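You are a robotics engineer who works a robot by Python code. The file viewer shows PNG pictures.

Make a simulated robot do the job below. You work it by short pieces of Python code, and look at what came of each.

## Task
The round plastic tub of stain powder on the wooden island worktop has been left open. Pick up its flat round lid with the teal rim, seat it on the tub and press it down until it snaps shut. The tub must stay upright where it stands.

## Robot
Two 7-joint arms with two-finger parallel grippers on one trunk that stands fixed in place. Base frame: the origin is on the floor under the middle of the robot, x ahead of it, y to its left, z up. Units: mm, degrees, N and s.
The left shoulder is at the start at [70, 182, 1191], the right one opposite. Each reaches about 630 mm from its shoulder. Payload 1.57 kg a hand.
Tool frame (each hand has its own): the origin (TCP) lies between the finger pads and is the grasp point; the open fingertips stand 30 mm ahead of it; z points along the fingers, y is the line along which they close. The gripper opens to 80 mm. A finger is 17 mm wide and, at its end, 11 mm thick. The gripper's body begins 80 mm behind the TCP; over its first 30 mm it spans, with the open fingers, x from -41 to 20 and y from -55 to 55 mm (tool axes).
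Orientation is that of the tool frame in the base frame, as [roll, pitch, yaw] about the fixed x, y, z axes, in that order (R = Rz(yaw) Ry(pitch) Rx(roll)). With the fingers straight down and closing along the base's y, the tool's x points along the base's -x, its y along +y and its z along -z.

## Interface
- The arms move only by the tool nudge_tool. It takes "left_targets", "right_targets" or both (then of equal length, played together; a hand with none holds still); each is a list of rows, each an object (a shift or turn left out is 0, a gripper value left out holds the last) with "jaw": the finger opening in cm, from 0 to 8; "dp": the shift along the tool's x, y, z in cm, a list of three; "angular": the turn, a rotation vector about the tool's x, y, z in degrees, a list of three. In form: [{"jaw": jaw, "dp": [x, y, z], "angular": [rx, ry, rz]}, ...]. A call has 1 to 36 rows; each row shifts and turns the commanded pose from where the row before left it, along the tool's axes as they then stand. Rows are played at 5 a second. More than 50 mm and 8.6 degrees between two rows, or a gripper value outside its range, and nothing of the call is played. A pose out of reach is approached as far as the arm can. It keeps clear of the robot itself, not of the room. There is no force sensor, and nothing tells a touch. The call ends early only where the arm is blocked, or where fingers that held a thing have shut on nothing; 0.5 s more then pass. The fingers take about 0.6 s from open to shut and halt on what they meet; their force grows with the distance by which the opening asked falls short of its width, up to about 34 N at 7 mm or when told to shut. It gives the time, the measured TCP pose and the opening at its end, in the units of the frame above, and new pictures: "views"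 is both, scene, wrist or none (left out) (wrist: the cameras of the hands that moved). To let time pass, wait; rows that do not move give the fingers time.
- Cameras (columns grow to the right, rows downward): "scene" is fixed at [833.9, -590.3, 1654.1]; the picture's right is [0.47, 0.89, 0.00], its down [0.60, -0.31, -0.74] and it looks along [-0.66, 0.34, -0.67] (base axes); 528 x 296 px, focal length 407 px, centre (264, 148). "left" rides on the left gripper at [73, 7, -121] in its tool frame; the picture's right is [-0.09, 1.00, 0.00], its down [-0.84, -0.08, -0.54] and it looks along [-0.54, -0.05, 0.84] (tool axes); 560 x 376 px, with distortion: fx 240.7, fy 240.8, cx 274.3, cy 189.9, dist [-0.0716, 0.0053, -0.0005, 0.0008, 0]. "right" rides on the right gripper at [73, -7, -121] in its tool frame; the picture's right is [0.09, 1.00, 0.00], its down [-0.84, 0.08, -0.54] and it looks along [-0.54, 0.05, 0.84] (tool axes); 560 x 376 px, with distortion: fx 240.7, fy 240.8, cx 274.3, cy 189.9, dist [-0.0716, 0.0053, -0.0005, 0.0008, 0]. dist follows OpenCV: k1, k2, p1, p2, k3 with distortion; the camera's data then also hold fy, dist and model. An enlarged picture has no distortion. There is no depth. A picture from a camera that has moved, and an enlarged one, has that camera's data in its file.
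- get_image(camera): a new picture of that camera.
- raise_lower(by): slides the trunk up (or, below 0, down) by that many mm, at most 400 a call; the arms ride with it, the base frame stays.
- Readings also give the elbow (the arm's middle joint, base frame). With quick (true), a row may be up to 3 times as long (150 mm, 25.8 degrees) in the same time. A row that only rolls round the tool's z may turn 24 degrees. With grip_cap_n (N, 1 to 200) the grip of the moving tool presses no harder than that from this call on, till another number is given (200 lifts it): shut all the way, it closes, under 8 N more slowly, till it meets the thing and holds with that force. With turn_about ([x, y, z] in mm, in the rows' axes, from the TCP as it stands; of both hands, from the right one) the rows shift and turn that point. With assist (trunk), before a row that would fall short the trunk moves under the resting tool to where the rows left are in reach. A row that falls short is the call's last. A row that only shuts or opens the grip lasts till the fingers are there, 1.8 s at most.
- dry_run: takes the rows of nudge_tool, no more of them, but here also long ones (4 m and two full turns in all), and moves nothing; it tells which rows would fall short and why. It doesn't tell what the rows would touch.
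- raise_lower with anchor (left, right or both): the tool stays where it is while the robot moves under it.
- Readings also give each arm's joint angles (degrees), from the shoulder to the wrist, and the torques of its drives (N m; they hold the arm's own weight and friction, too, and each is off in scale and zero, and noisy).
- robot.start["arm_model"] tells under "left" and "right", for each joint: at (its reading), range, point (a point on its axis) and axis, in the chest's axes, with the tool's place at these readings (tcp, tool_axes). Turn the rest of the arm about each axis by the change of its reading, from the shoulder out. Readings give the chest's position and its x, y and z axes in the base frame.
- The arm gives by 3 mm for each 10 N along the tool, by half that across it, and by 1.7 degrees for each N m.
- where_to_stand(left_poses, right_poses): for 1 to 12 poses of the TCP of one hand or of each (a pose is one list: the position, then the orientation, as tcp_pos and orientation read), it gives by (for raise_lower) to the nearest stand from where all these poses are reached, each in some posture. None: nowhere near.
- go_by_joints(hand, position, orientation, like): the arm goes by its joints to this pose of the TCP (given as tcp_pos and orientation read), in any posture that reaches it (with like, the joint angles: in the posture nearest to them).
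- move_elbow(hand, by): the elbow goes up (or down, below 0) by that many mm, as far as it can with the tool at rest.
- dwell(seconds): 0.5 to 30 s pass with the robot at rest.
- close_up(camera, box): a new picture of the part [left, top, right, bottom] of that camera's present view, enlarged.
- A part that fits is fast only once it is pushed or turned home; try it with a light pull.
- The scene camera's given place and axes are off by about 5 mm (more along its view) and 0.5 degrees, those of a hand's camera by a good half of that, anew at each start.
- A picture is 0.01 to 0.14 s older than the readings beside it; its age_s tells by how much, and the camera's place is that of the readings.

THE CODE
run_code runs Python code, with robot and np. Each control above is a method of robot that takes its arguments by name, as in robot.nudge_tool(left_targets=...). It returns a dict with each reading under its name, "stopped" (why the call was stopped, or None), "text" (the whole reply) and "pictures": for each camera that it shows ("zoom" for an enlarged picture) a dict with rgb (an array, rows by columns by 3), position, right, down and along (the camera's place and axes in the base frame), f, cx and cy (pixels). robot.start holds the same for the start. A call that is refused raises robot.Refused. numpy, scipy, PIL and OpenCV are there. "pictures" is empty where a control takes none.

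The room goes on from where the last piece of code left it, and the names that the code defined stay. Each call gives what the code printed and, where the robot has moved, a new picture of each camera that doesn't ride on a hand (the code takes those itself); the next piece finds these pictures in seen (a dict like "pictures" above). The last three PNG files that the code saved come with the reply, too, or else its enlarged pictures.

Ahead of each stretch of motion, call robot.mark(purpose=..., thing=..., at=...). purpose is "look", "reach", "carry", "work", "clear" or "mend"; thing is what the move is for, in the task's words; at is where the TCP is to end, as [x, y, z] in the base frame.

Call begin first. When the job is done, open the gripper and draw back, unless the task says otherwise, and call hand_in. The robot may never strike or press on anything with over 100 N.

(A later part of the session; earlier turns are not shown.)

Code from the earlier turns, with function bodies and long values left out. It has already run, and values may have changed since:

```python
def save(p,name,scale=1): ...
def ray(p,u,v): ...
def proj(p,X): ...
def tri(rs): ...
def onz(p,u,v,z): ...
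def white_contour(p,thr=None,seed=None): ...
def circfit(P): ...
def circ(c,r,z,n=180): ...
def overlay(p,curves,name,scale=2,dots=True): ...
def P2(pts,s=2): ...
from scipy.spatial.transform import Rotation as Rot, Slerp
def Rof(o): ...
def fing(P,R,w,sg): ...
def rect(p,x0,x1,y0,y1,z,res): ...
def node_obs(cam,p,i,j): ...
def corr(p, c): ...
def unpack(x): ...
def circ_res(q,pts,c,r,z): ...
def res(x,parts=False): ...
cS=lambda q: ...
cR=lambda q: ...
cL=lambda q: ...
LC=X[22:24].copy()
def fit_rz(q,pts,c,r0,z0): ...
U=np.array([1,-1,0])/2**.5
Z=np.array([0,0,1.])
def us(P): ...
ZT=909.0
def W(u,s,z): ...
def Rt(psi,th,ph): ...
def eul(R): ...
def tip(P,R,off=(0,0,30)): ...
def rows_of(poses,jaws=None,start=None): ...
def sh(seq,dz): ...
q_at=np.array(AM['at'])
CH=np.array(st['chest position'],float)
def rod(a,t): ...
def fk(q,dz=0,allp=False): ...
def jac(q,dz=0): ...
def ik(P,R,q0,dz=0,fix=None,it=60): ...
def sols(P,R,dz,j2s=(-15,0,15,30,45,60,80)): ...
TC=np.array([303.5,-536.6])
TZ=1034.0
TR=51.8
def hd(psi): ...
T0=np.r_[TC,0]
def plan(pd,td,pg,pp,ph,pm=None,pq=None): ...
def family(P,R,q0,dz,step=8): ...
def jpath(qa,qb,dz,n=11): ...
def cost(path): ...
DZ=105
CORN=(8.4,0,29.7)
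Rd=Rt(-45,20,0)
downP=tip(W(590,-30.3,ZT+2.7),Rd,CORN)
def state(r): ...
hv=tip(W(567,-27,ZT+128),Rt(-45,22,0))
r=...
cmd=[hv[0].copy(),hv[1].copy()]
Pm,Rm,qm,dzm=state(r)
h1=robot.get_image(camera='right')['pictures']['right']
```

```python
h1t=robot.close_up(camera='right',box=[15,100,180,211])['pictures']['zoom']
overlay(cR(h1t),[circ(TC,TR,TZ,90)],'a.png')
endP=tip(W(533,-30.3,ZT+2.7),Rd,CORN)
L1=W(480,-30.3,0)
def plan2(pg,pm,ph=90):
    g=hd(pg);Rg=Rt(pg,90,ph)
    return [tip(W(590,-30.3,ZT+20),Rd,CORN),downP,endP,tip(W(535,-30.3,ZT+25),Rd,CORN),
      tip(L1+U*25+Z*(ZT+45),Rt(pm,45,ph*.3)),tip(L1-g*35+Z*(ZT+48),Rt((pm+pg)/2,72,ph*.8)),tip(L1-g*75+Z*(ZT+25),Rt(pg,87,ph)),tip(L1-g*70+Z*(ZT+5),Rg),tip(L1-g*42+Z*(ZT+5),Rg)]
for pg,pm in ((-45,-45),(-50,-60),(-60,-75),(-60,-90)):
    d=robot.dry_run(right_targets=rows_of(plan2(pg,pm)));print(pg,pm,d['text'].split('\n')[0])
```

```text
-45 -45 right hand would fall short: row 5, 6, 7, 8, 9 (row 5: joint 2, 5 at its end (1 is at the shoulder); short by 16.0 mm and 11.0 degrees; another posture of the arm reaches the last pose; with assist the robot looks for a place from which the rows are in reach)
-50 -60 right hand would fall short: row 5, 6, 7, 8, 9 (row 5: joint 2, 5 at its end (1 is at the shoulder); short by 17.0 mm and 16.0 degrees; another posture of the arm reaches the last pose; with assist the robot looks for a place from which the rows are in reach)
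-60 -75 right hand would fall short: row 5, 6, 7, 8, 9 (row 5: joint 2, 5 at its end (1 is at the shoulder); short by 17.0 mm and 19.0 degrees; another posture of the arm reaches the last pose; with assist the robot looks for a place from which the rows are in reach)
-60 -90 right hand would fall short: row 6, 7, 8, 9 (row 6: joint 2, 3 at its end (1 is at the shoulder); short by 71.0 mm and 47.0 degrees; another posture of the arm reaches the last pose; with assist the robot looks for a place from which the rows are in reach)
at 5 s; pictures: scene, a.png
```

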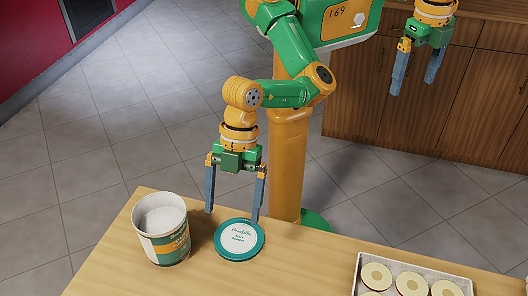

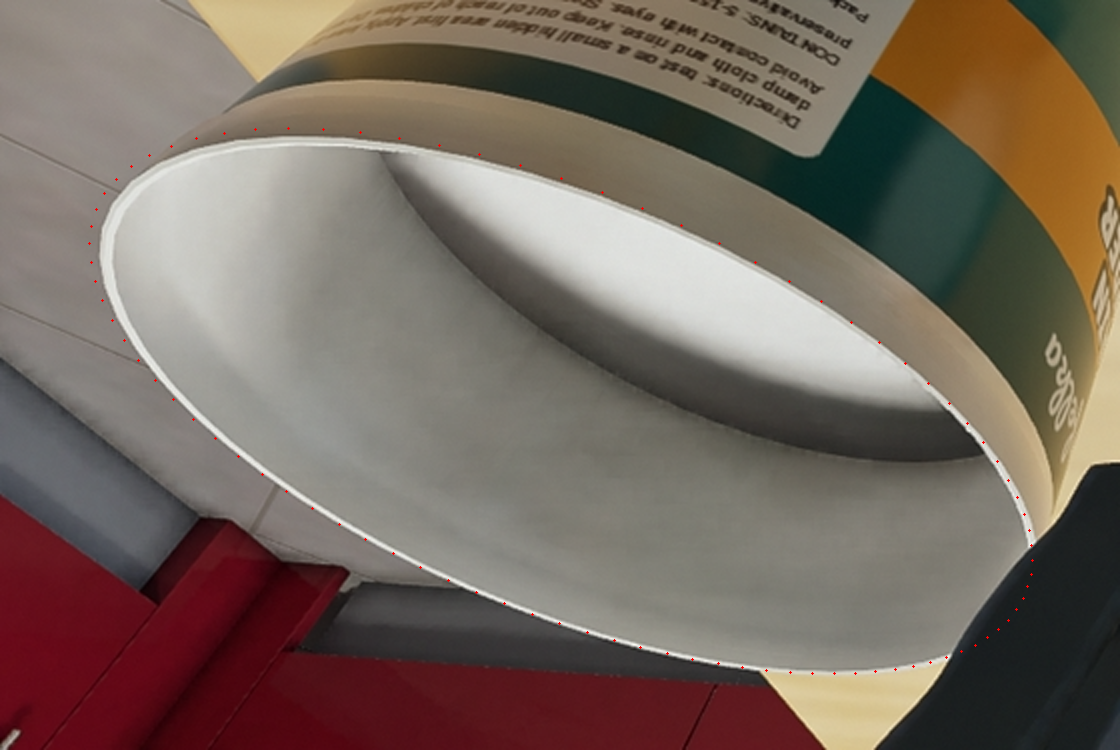

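```python
def ang(R):
    z=R[:,2];th=np.degrees(np.arccos(-z[2]));psi=np.degrees(np.arctan2(z[1],z[0]));M=Rt(psi,th,0).T@R
    return np.array([psi,th,np.degrees(np.arctan2(M[1,0],M[0,0]))])
upP=tip(W(535,-30.3,ZT+28),Rd,CORN)
pre=[tip(W(590,-30.3,ZT+20),Rd,CORN),downP,endP,upP]
for j3 in (55,70):
  qa,e=ik(*upP,[40,-15,j3,104,148,80,153],dzm,fix=2)
  for pg,j2 in ((-60,0),(-60,15),(-45,20)):
    g=hd(pg);qb,e2=ik(*tip(L1-g*75+Z*(ZT+35),Rt(pg,85,90)),[-15,j2,-40,84,100,100,28],dzm,fix=1)
    path=jpath(qa,qb,dzm,11)[1:]
    d=robot.dry_run(right_targets=rows_of(pre+path));print(j3,pg,np.round(qa),np.round(qb),round(e2,1),d['text'].split('\n')[0][:150])
    if j3==70: print([ (np.round(us(P+R[:,2]*30)).tolist(),np.round(ang(R)).tolist()) for P,R in path[1::2]])
```

```text
55 -60 [ 32.  -5.  55.  96. 155.  90. 166.] [-19.   0. -26.  77.  85.  87.  29.] 0.0 every row is in reach
55 -60 [ 32.  -5.  55.  96. 155.  90. 166.] [ -6.  15. -54.  77. 110. 108.  32.] 0.0 every row is in reach
55 -45 [ 32.  -5.  55.  96. 155.  90. 166.] [-27.  20. -38.  87.  90.  86.  36.] 0.0 every row is in reach
70 -60 [ 44. -11.  70.  96. 143.  82. 153.] [-19.   0. -26.  77.  85.  87.  29.] 0.0 every row is in reach
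[([530.0, -79.0, 939.0], [-93.0, 28.0, -91.0]), ([520.0, -105.0, 951.0], [-103.0, 47.0, -145.0]), ([507.0, -98.0, 963.0], [-97.0, 66.0, 171.0]), ([475.0, -62.0, 961.0], [-81.0, 80.0, 130.0]), ([408.0, -11.0, 944.0], [-60.0, 85.0, 90.0])]
70 -60 [ 44. -11.  70.  96. 143.  82. 153.] [ -6.  15. -54.  77. 110. 108.  32.] 0.0 every row is in reach
[([555.0, -48.0, 966.0], [-80.0, 27.0, -80.0]), ([549.0, -48.0, 981.0], [-93.0, 43.0, -138.0]), ([525.0, -36.0, 982.0], [-90.0, 61.0, 176.0]), ([480.0, -20.0, 968.0], [-79.0, 77.0, 132.0]), ([408.0, -11.0, 944.0], [-60.0, 85.0, 90.0])]
70 -45 [ 44. -11.  70.  96. 143.  82. 153.] [-27.  20. -38.  87.  90.  86.  36.] 0.0 every row is in reach
[([549.0, -104.0, 962.0], [-92.0, 33.0, -87.0]), ([553.0, -134.0, 994.0], [-98.0, 56.0, -139.0]), ([544.0, -116.0, 1010.0], [-89.0, 76.0, 177.0]), ([501.0, -70.0, 990.0], [-70.0, 87.0, 132.0]), ([405.0, -30.0, 944.0], [-45.0, 85.0, 90.0])]
at 5 s; pictures: scene
```

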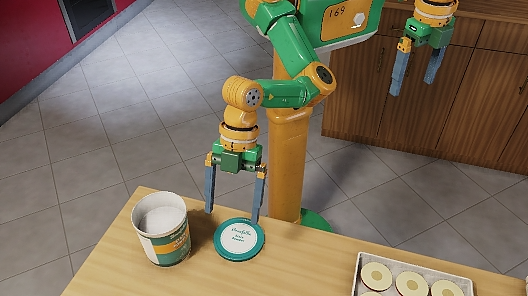

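```python
def lerp(a,b,ts):
    sl=Slerp([0,1],Rot.from_matrix([a[1],b[1]]))
    return [(a[0]+(b[0]-a[0])*t,sl(t).as_matrix()) for t in ts]
def ease(n): 
    t=np.arange(1,n+1)/n;return 0.5-0.5*np.cos(np.pi*t)
def go(poses,jaws=None,**kw):
    global cmd,r,Pm,Rm,qm,dzm
    r=robot.nudge_tool(right_targets=rows_of(poses,jaws),**kw)
    Pm,Rm,qm,dzm=state(r)
    cmd=[poses[-1][0].copy(),poses[-1][1].copy()]
    print('t',r['time'],'stopped',r['stopped'],'err',Pm-cmd[0],Rot.from_matrix(Rm@cmd[1].T).as_rotvec(degrees=True),'w',r['right_width'],'q',qm,'tq',r['right_joint torques'],'dz',round(dzm,1))
    if r['stopped'] or 'short' in r['text']: print(r['text'])
    return r
a=tip(W(590,-30.3,ZT+22),Rd,CORN)
poses=lerp(cmd,a,[0.12,0.38,0.66,0.87,1])+lerp(a,downP,[0.55,0.88,1])+lerp(downP,endP,[0.05,0.13,0.25,0.41,0.58,0.74,0.87,0.96,1])
jaws=[7,6,5,4]+[None]*(len(poses)-4)
robot.mark(purpose='reach',thing='lid',at=downP[0].tolist())
go(poses[:8],jaws[:8])
if not r['stopped'] and np.linalg.norm(Pm-cmd[0])<2:
    robot.mark(purpose='work',thing='lid',at=endP[0].tolist())
    go(poses[8:],None,views='wrist')
h2=robot.get_image(camera='right')['pictures']['right']
overlay(cR(h2),[circ(L1,39.28,916.9,60),circ(TC,TR,TZ,60),np.array([W(451.5,s,ZT) for s in range(-200,200,10)])],'a.png')
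zz=robot.close_up(camera='scene',box=[190,185,310,255])['pictures']['zoom']
overlay(cS(zz),[circ(L1,39.28,916.9,60),np.array([W(451.5,s,ZT) for s in range(-200,200,10)])],'b.png')
```

```text
t 7.0 stopped None err [-0.37  1.42 -0.58] [-0.06  0.2  -0.27] w 39.9 q [ 55.4  -0.1  82.7  69.1 133.3  65.6 154.2] tq [6.25, 1.2, -2.59, 2.07, 0.07, -0.16, 0.0] dz 104.7
t 9.1 stopped None err [-1.26  1.51  1.62] [-0.13  0.13 -0.17] w 39.9 q [ 52.1 -14.4  85.2  93.7 138.4  70.5 144.3] tq [5.05, 1.45, -2.39, 1.6, 0.07, -0.18, 0.04] dz 104.7
at 9 s; pictures: scene, a.png, b.png
```

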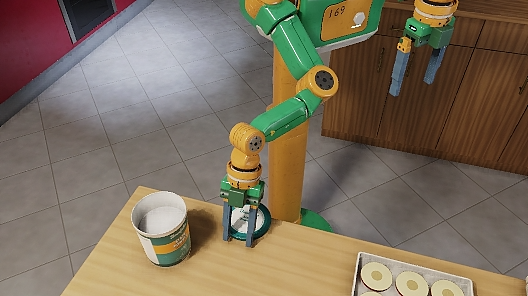

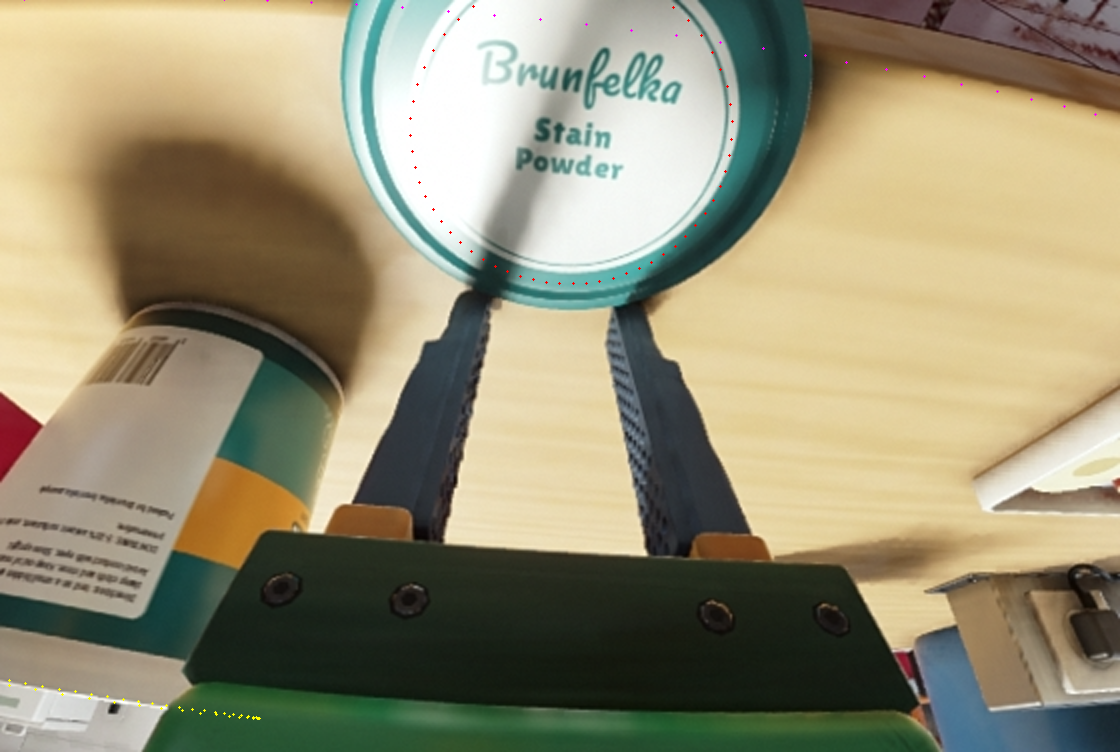

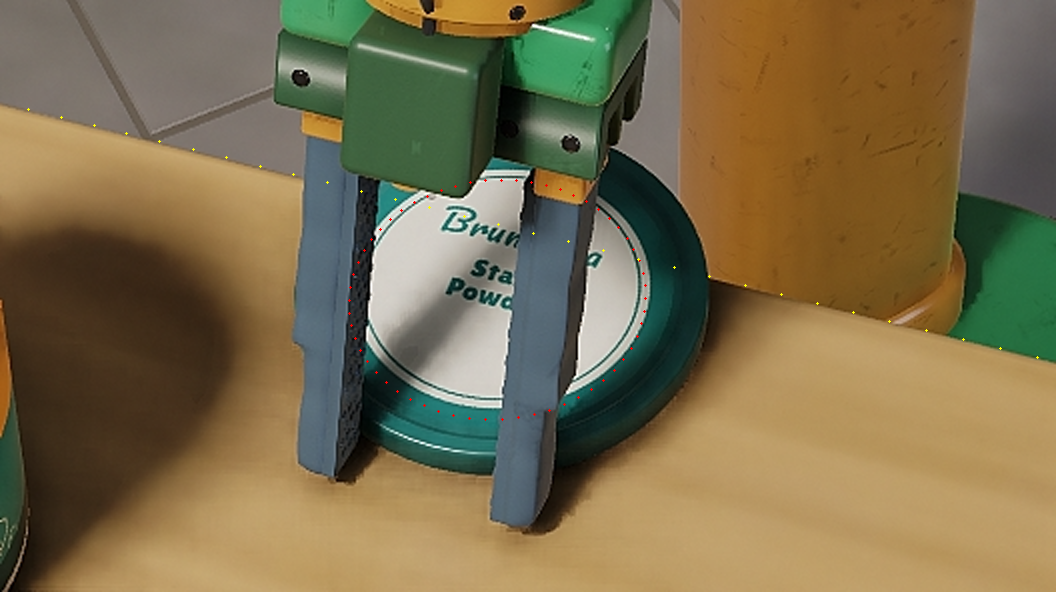

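```python
pts=P2([(706,5),(728,50),(740,110),(735,165),(712,215),(670,252),(620,270),(575,274),(530,268),(495,255)])
c1=circfit(np.array([onz(cR(h2),u,v,916.9) for u,v in pts]));print(c1,us(np.r_[c1[0],0]))
pts=P2([(600,203),(630,237),(644,285),(636,330),(605,372),(565,397),(490,409),(440,401),(400,382),(368,348),(385,217),(500,170)])
c2=circfit(np.array([onz(cS(zz),u,v,916.9) for u,v in pts]));print(c2,us(np.r_[c2[0],0]))
L1=np.r_[(c1[0]+c2[0])/2,0]
from scipy.interpolate import PchipInterpolator
from scipy.spatial.transform import RotationSpline
def spline(keys,n,off=(0,0,30),ts=None,prof=None):
    # keys: poses; the tool point 'off' runs on a smooth curve
    ts=np.linspace(0,1,len(keys)) if ts is None else np.array(ts,float)
    f=PchipInterpolator(ts,[P+R@np.array(off,float) for P,R in keys]);g=RotationSpline(ts,Rot.from_matrix([R for P,R in keys]))
    tt=np.arange(1,n+1)/n if prof is None else prof
    return [tip(f(t),g(t).as_matrix(),off) for t in tt]
def steps(poses):
    rw=rows_of(poses);return np.round([np.linalg.norm(x['dp'])*10 for x in rw]),np.round([np.linalg.norm(x['angular']) for x in rw],1)
def trans(pg,k=1.0):
    g=hd(pg);ps=lambda p:-50+(p+50)*k
    return [tuple(cmd),tip(W(544,-31,ZT+33),Rt(ps(-60),22,-28)),tip(W(532,-33,ZT+50),Rt(ps(-82),28,-85)),tip(W(508,-33,ZT+57),Rt(ps(-93),43,-138)),tip(W(475,-28,ZT+56),Rt(ps(-90),61,-184)),
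      tip(W(432,-20,ZT+52),Rt(ps(-79),77,-228)),tip(L1-g*82+Z*(ZT+20),Rt(pg-4,88,-262)),tip(L1-g*70+Z*(ZT+5),Rt(pg,90,90))]
for pg,k in ((-60,1),(-55,0.8),(-55,0.6)):
    keys=trans(pg,k);g=hd(pg)
    tr_=spline(keys,16,ts=[0,.13,.29,.45,.61,.77,.92,1])
    for pp in (-50,-30):
        kk=hd(pp)
        rest=[tip(L1-g*42+Z*(ZT+5),Rt(pg,90,90)),tip(L1-g*30+Z*1000,Rt(pg,90,90)),tip(W(490,-100,1070),Rt((pg+pp)/2,85,90)),tip(T0-kk*40+Z*1050,Rt(pp,80,90)),tip(T0-kk*65+Z*1052,Rt(pp,80,90)),tip(T0-kk*35+Z*1075,Rt(pp,55,90)),tip(T0+Z*1060,Rt(pp,18,90)),tip(T0+Z*1025,Rt(pp,18,90))]
        d=robot.dry_run(right_targets=rows_of(tr_+rest));print(pg,k,pp,d['text'].split('\n')[0][:170])
```

```text
(array([ 317.91, -357.07]), np.float64(38.7712247163103), np.float64(0.7205734196924055)) [477.28 -27.7    0.  ]
(array([ 315.62, -359.38]), np.float64(39.16134677884637), np.float64(0.3599355386811066)) [477.3  -30.95   0.  ]
-60 1 -50 every row is in reach
-60 1 -30 every row is in reach
-55 0.8 -50 right hand would fall short: row 22 (row 22: joint 5 at its end (1 is at the shoulder); short by 11.0 mm and 6.0 degrees; another posture of the arm reaches the last pose
-55 0.8 -30 every row is in reach
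-55 0.6 -50 right hand would fall short: row 22 (row 22: joint 5 at its end (1 is at the shoulder); short by 11.0 mm and 6.0 degrees; another posture of the arm reaches the last pose
-55 0.6 -30 every row is in reach
at 9 s; pictures: scene
```

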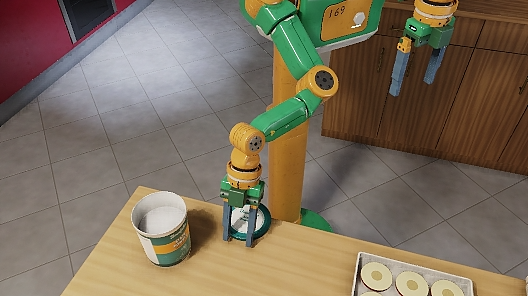

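```python
pg=-50;g=hd(pg);Rg=Rt(pg,90,90);ZG=ZT+5.3
pinch=tip(L1-g*40+Z*ZG,Rg)
keys=[tuple(cmd),tip(W(544,-30.3,ZT+20),Rt(-47,20.5,-6)),tip(W(542,-30.5,ZT+35),Rt(-56,22,-32)),tip(W(528,-31,ZT+47),Rt(-69,29,-82)),tip(W(504,-30,ZT+53),Rt(-76,43,-135)),tip(W(472,-28,ZT+54),Rt(-74,61,-184)),
      tip(W(432,-25,ZT+49),Rt(-65,77,-228)),tip(L1-g*76+Z*(ZT+22),Rt(-54,87,-259)),tip(L1-g*69+Z*(ZG+1),Rt(pg,90,91)),tip(L1-g*55+Z*ZG,Rg),pinch]
def arc(poses,off=(0,0,30),mm=14,dg=8.0):
    o=np.array(off,float)
    d=[max(np.linalg.norm(b[0]+b[1]@o-a[0]-a[1]@o)/mm,np.degrees(Rot.from_matrix(a[1].T@b[1]).magnitude())/dg) for a,b in zip(poses[:-1],poses[1:])]
    return np.r_[0,np.cumsum(d)]
def flow(keys,mm=14,dg=8.0,off=(0,0,30),n=None,prof=None):
    s=arc(keys,off,mm,dg);ts=s/s[-1];tt=np.linspace(0,1,400)
    fine=spline(keys,0,off,ts,tt);sf=arc(fine,off,mm,dg)
    n=n or int(np.ceil(sf[-1]))
    pr=np.arange(1,n+1)/n if prof is None else prof
    return spline(keys,0,off,ts,np.interp(pr*sf[-1],sf,tt))
poses=flow(keys,14,8.4);print(len(poses),steps(poses))
jaws=list(np.clip(np.linspace(4,1,len(poses)),3,4));jaws=[None]*4+[3.0]+[None]*(len(poses)-5)
def clear(P,R,w):
    F=np.r_[fing(P,R,w+1.7,1),fing(P,R,w+1.7,-1)]
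    dl=np.hypot(np.maximum(np.linalg.norm(F[:,:2]-L1[:2],axis=1)-54.6,0),np.maximum(np.abs(F[:,2]-914)-5,0)).min()
    dt=np.hypot(np.maximum(451-F@U,0),np.maximum(F[:,2]-ZT,0)).min();return round(dl),round(dt)
print([clear(P,R,40 if k<8 else 30) for k,(P,R) in enumerate(poses)])
print(robot.dry_run(right_targets=rows_of(poses[:36]))['text'])
```

```text
34 (array([14., 10.,  5.,  4.,  4.,  4.,  5.,  5.,  4.,  5.,  5.,  5.,  5.,  5.,  6.,  6.,  6.,  6.,  6.,  6.,  7.,  7.,  8.,  8.,  8.,  8., 10., 13., 12., 10.,
       10., 14., 14., 14.]), array([3.7, 8.2, 8.4, 8.4, 8.4, 8.4, 8.4, 8.4, 8.4, 8.4, 8.4, 8.4, 8.4, 8.4, 8.4, 8.4, 8.4, 8.4, 8.4, 8.4, 8.4, 8.4, 8.4, 8.4, 8.4, 8.4, 8.4, 8.4, 8.4, 8.4,
       8.4, 7.6, 0.6, 0. ]))
[(8, 15), (14, 23), (16, 26), (17, 27), (18, 28), (19, 29), (20, 30), (21, 31), (25, 35), (24, 34), (25, 35), (25, 35), (25, 35), (26, 36), (27, 37), (28, 38), (30, 40), (32, 42), (35, 45), (36, 46), (32, 42), (29, 39), (25, 35), (22, 32), (18, 30), (15, 31), (11, 34), (12, 40), (18, 44), (22, 48), (21, 48), (16, 41), (11, 27), (11, 13)]
every row is in reach
at 9 s; pictures: scene
```

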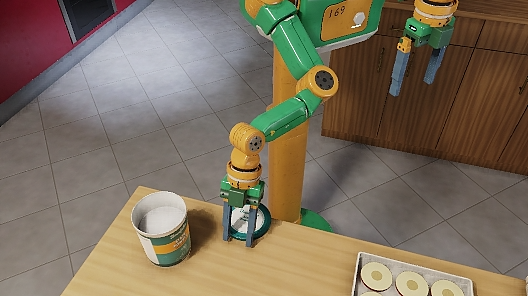

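```python
poses=poses[:-1]+lerp(poses[-2],poses[-1],[0.68,1]);jaws=jaws+[None]
robot.mark(purpose='reach',thing='lid',at=pinch[0].tolist())
go(poses,jaws,views='wrist')
h3=r['pictures']['right'];save(h3,'a.png',2)
h3z=robot.close_up(camera='right',box=[205,95,355,235])['pictures']['zoom']
overlay(cR(h3z),[circ(L1,54.6,909,120),circ(L1,54.6,918.7,120),fing(Pm,Rm,r['right_width']+1.7,1),fing(Pm,Rm,r['right_width']+1.7,-1)],'b.png')
zz=robot.close_up(camera='scene',box=[190,175,310,245])['pictures']['zoom']
overlay(cS(zz),[circ(L1,39.28,916.9,60),np.array([W(451.5,s,ZT) for s in range(-200,200,10)]),fing(Pm,Rm,r['right_width']+1.7,1)],'c.png')
```

```text
t 16.9 stopped None err [ 0.73  1.01 -0.9 ] [-0.14  0.01 -0.3 ] w 29.7 q [-14.8   6.8 -27.   57.5  80.3  82.8  49.3] tq [0.44, 0.45, 0.15, 2.13, -0.55, 0.56, -0.01] dz 105.7
at 17 s; pictures: scene, a.png, b.png, c.png
```

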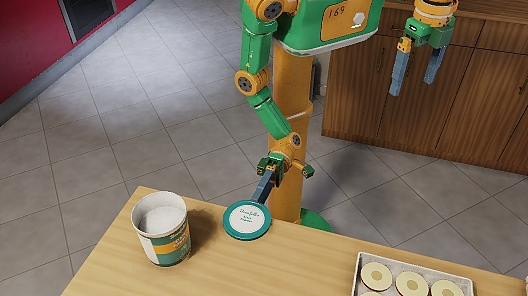

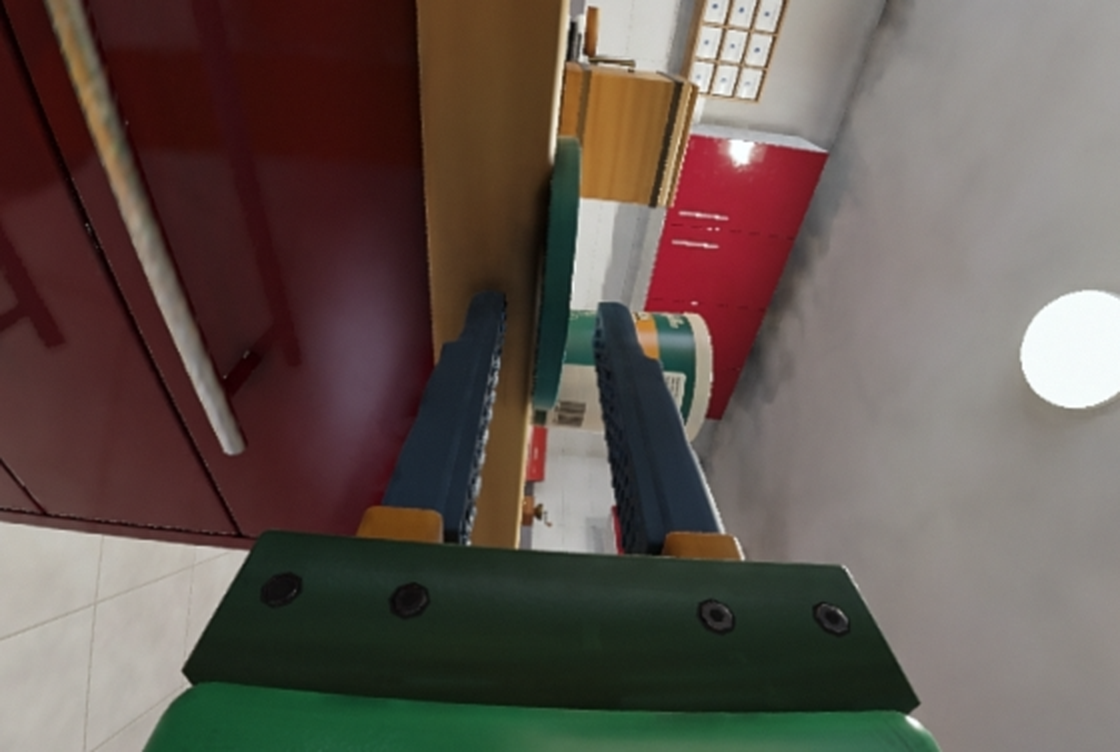

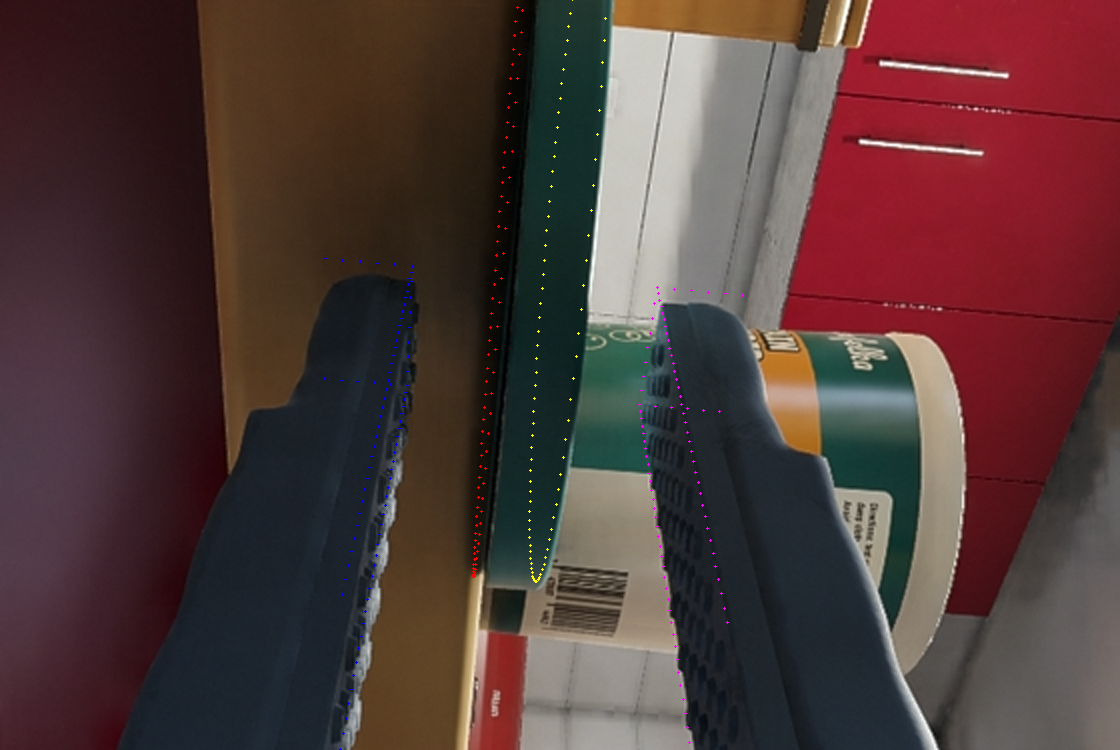

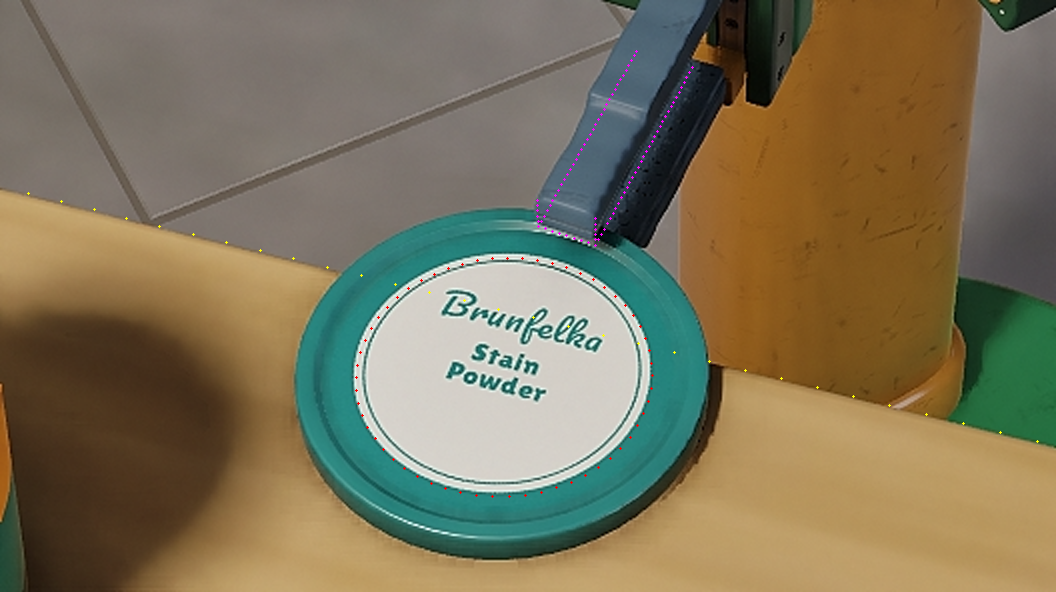

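```python
print(Rm.T@(h3['position']-Pm), Rm.T@h3['right'],Rm.T@h3['along'])
cw=white_contour(zz,120,(250,220));print(circfit(np.array([onz(cS(zz),u,v,917.2) for u,v in cw])),L1)
gp=(cmd[0]+Z*1.8,cmd[1])
robot.mark(purpose='reach',thing='lid',at=gp[0].tolist())
go([gp,gp],[1.8,0],grip_cap_n=22)
h4z=robot.close_up(camera='right',box=[195,55,365,225])['pictures']['zoom'];print(Rm.T@(h4z['position']-Pm))
overlay(cR(h4z),[circ(L1,54.6,910.3,120),circ(L1,54.6,919.3,120)],'b.png')
zz=robot.close_up(camera='scene',box=[190,175,310,245])['pictures']['zoom']
overlay(cS(zz),[circ(L1,39.28,917.2,60)],'c.png')
cw=white_contour(zz,120,(250,220));print(circfit(np.array([onz(cS(zz),u,v,917.2) for u,v in cw])))
```

```text
[  71.51   -6.06 -122.61] [0.09 1.   0.  ] [-0.54  0.05  0.84]
(array([ 315.48, -358.28]), np.float64(39.126807451288094), np.float64(0.16516484208694732)) [ 316.76 -358.23    0.  ]
t 18.6 stopped None err [-0.17 -0.09  0.1 ] [ 0.01  0.14 -0.2 ] w 8.4 q [-15.8   7.2 -26.7  59.9  80.5  82.3  47.9] tq [0.49, 0.66, 0.06, 1.82, -0.6, 0.6, 0.06] dz 105.7
[  74.04   -6.18 -121.96]
(array([ 315.4 , -358.08]), np.float64(39.33881799972141), np.float64(0.19064288564174134))
at 19 s; pictures: scene, b.png, c.png
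```

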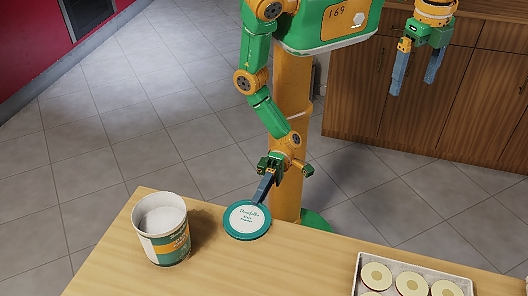

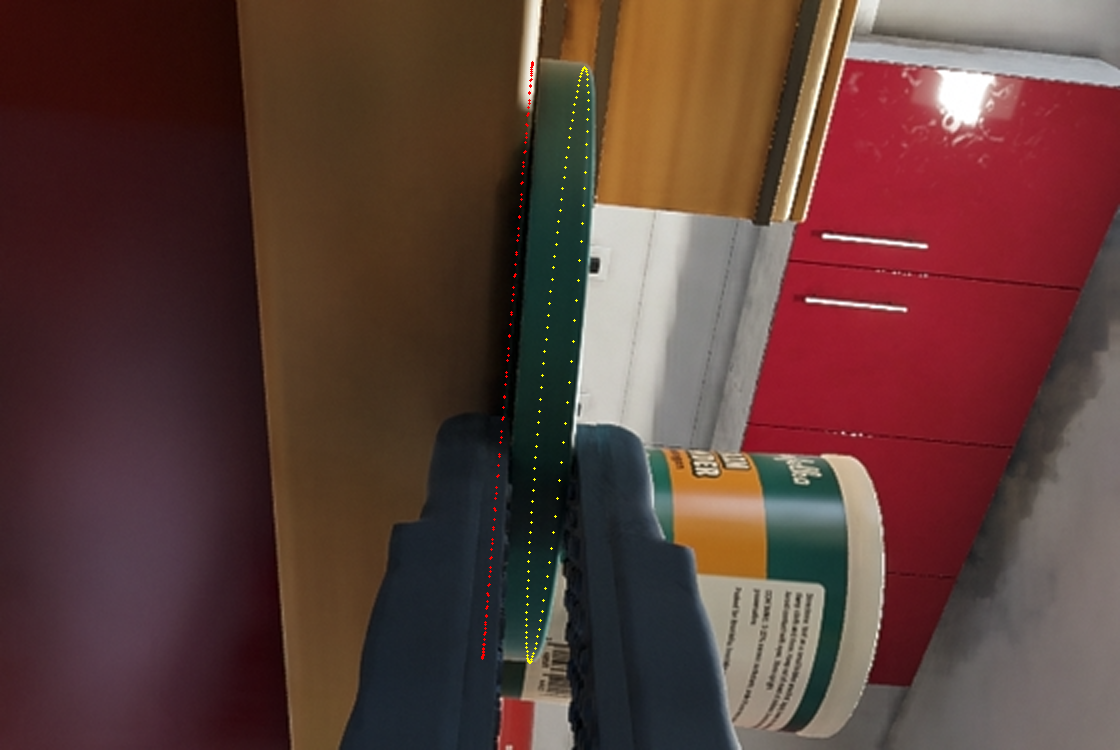

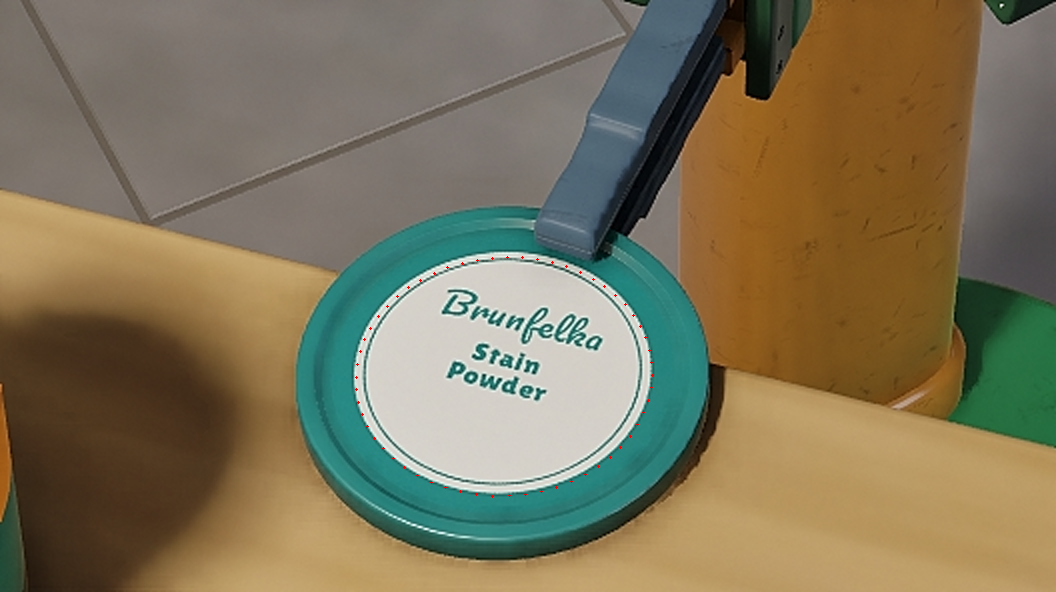

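```python
LO=cmd[1].T@(np.array([316,-358.2,915.5])-cmd[0]);print(LO)
T0=np.array([303.8,-536.4,0])
def carry(pp):
    return [tuple(cmd),tip(W(478,-30,945),Rg,LO),tip(W(492,-48,1025),Rt(pg+(pp-pg)*.3,88,90),LO),tip(W(535,-98,1073),Rt(pg+(pp-pg)*.7,84,90),LO),tip(W(578,-147,1076),Rt(pp,81,90),LO),tip(T0+Z*1062,Rt(pp,80,90),LO)]
for pp in (-50,-40,-30,-20):
    kk=hd(pp)
    c_=flow(carry(pp),off=LO,prof=ease(14))
    for pq in (pp,pp+20):
        rest=[tip(T0+Z*1041,Rt(pp,80,90),LO),tip(T0-kk*65+Z*1052,Rt(pp,80,90)),tip(T0-kk*45+Z*1072,Rt(pq,60,90)),tip(T0-kk*15+Z*1068,Rt(pq,35,90)),tip(T0+Z*1050,Rt(pq,15,90)),tip(T0+Z*1020,Rt(pq,15,90))]
        d=robot.dry_run(right_targets=rows_of(c_+rest));print(pp,pq,d['text'].split('\n')[0][:170])
print(steps(c_))
print([(round(np.linalg.norm((P+R@LO-T0)[:2])),round((P+R@LO)[2])) for P,R in c_])
```

```text
[-0.57 -0.6  69.49]
-50 -50 every row is in reach
-50 -30 right hand would fall short: row 19, 20 (row 19: joint 2, 7 at its end (1 is at the shoulder); short by 18.0 mm and 13.0 degrees; another posture of the arm reaches the l
-40 -40 every row is in reach
-40 -20 right hand would fall short: row 19, 20 (row 19: joint 2, 7 at its end (1 is at the shoulder); short by 13.0 mm and 10.0 degrees; another posture of the arm reaches the l
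-30 -30 every row is in reach
-30 -10 every row is in reach
-20 -20 right hand would fall short: row 19, 20 (row 19: joint 2, 7 at its end (1 is at the shoulder); short by 13.0 mm and 9.0 degrees; another posture of the arm reaches the la
-20 0 right hand would fall short: row 19, 20 (row 19: joint 1, 7 at its end (1 is at the shoulder); short by 4.0 mm and 3.0 degrees; another posture of the arm reaches the las
(array([ 4., 11., 17., 24., 29., 34., 37., 37., 37., 33., 26., 17., 10.,  4.]), array([0. , 0.1, 0.1, 1.4, 3. , 4.7, 4.8, 4.5, 5.6, 4.6, 2.5, 0.7, 0.4, 0.1]))
[(179, 919), (178, 930), (178, 947), (174, 970), (167, 997), (155, 1025), (134, 1049), (108, 1067), (78, 1074), (50, 1075), (27, 1076), (11, 1071), (3, 1064), (0, 1062)]
at 19 s; pictures: scene
```

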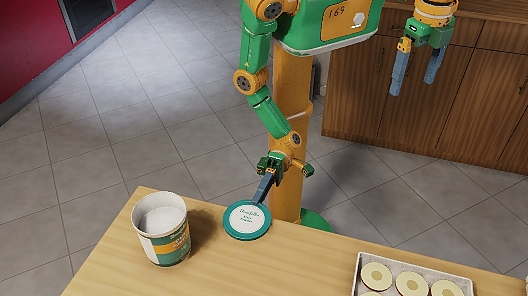

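```python
pp=-50
hovT=tip(T0+Z*1062,Rt(pp,80,90),LO)
robot.mark(purpose='carry',thing='lid',at=tip(T0+Z*1041,Rt(pp,80,90),LO)[0].tolist())
go(lerp(cmd,tip(W(478,-30,945),Rg,LO),[0.15,0.55,1]))
h5z=robot.close_up(camera='right',box=[195,55,365,225])['pictures']['zoom'];save(h5z,'b.png',2)
```

```text
t 19.7 stopped None err [ 0.55 -0.48 -0.6 ] [ 0.09  0.21 -0.2 ] w 8.4 q [-21.3  11.6 -27.4  76.5  83.9  81.9  38. ] tq [1.01, 0.09, 0.05, 2.03, -0.83, 0.61, 0.04] dz 105.8
at 20 s; pictures: scene, b.png
```

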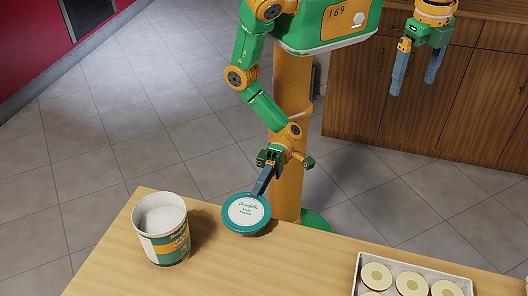

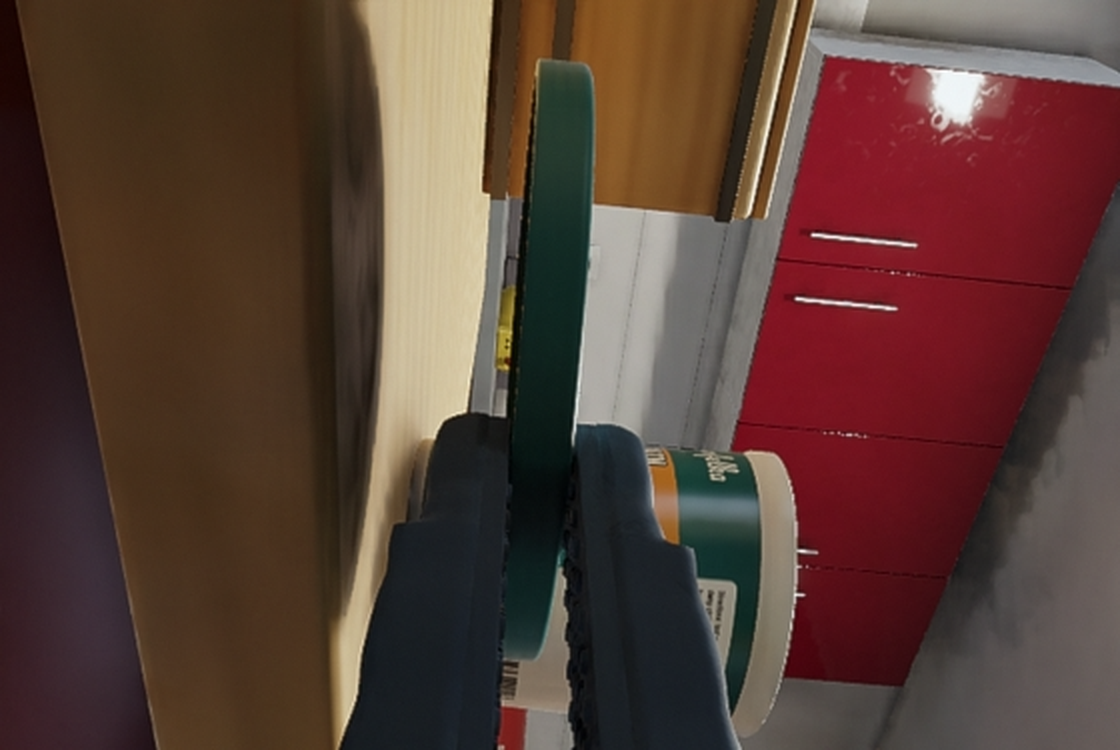

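```python
kk=hd(pp);Rp=Rt(pp,81,90)
keys=[tuple(cmd),tip(W(494,-50,1020),Rt(pp,88,90),LO),tip(W(535,-98,1066),Rt(pp,85,90),LO),tip(W(578,-147,1068),Rt(pp,82,90),LO),tip(T0+kk*1.5+Z*1055,Rp,LO)]
c_=flow(keys,off=LO,prof=ease(12))
print([(round(np.linalg.norm((P+R@LO-T0)[:2])),round((P+R@LO)[2])) for P,R in c_])
go(c_)
h6z=robot.close_up(camera='right',box=[175,55,345,225])['pictures']['zoom'];save(h6z,'a.png',2)
s6=robot.close_up(camera='scene',box=[108,180,208,236])['pictures']['zoom'];save(s6,'b.png',2)
l6=robot.get_image(camera='left')['pictures']['left'];save(l6,'c.png',2)
```

```text
[(177, 949), (175, 962), (170, 981), (160, 1006), (144, 1031), (119, 1054), (89, 1066), (59, 1067), (32, 1068), (13, 1065), (3, 1058), (2, 1055)]
t 22.5 stopped None err [-1.44  0.58 -0.46] [-0.22 -0.05  0.1 ] w 8.4 q [-57.6  39.9  19.8 120.5 126.4  55.5  20.9] tq [-0.04, 1.63, 2.2, 1.95, -0.76, 0.24, 0.03] dz 105.2
at 22 s; pictures: scene, a.png, b.png, c.png
```

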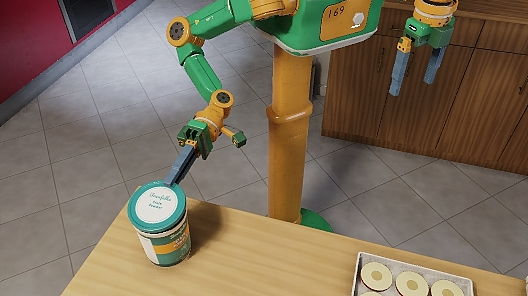

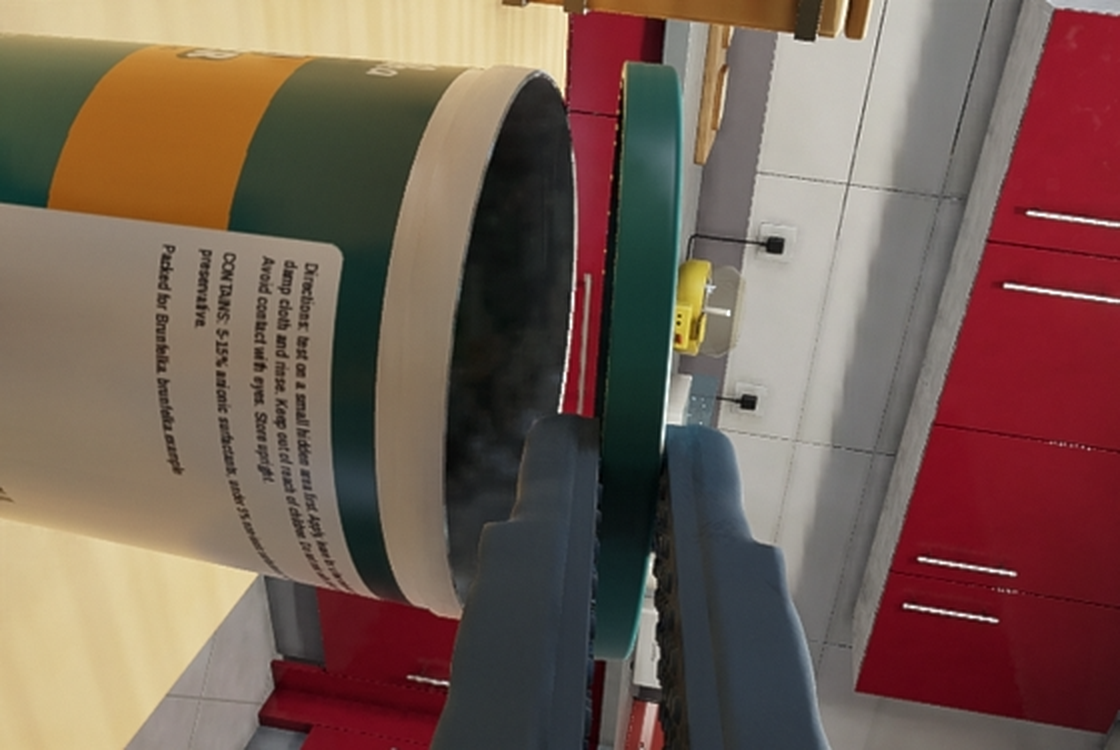

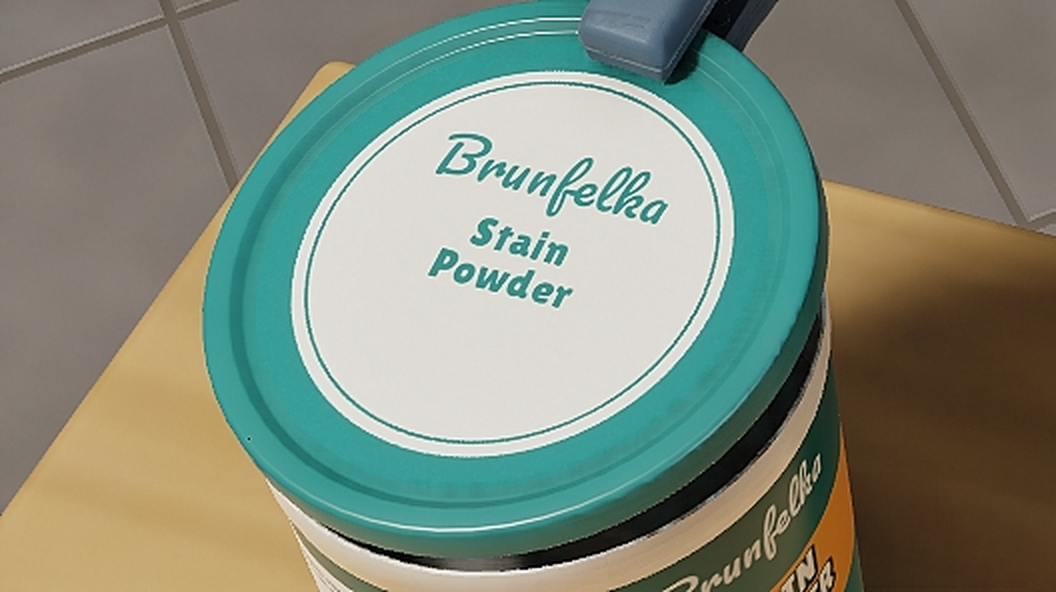

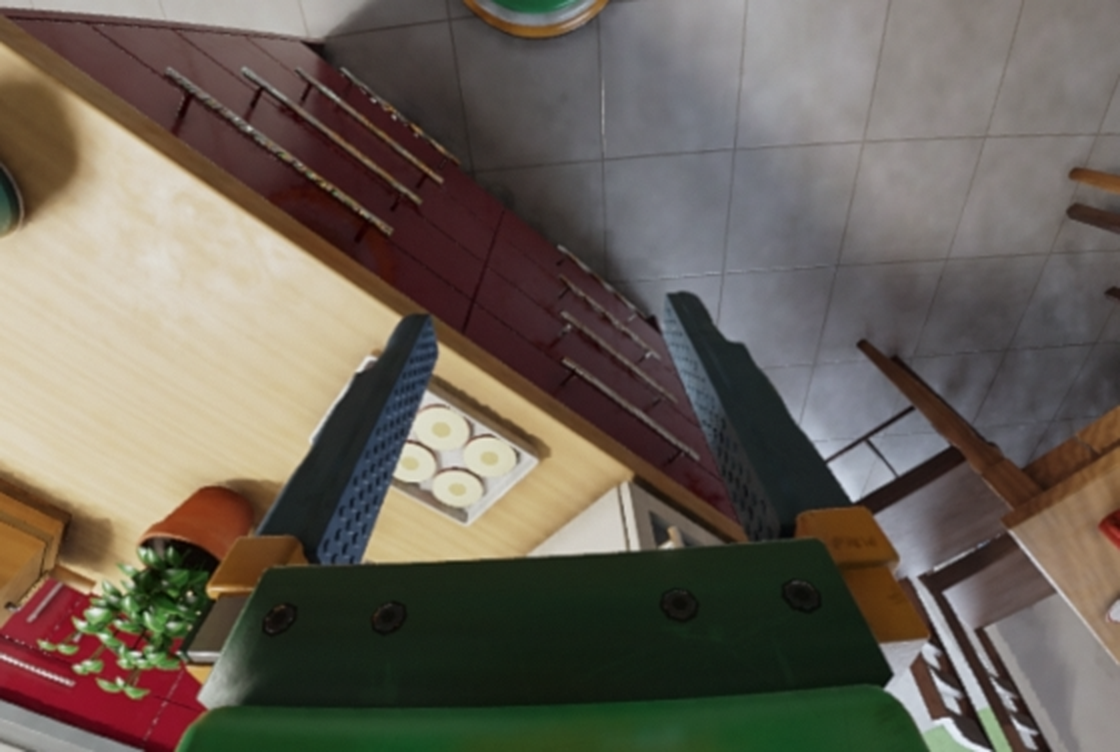

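```python
ha=robot.close_up(camera='right',box=[212,62,306,125])['pictures']['zoom']
hb=robot.close_up(camera='right',box=[205,148,299,211])['pictures']['zoom']
def lidcirc(C,N,r_,h,n=120):
    N=N/np.linalg.norm(N);a=np.cross(N,[1,0,0]);a/=np.linalg.norm(a);b=np.cross(N,a);t=np.linspace(0,2*np.pi,n)
    return C+N*h+r_*(np.outer(np.cos(t),a)+np.outer(np.sin(t),b))
C=cmd[0]+cmd[1]@LO;N=cmd[1][:,1]
cur=[circ(T0,51.4,TZ,120),lidcirc(C,N,54.6,-4.2),lidcirc(C,N,54.6,4.2)]
overlay(cR(ha),cur,'a.png');overlay(cR(hb),cur,'b.png');overlay(cS(s6),cur+[lidcirc(C,N,39.28,2.2)],'c.png')
print(cmd[1].T@(ha['position']-cmd[0]))
```

```text
[  72.04   -7.44 -123.29]
at 22 s; pictures: a.png, b.png, c.png
```

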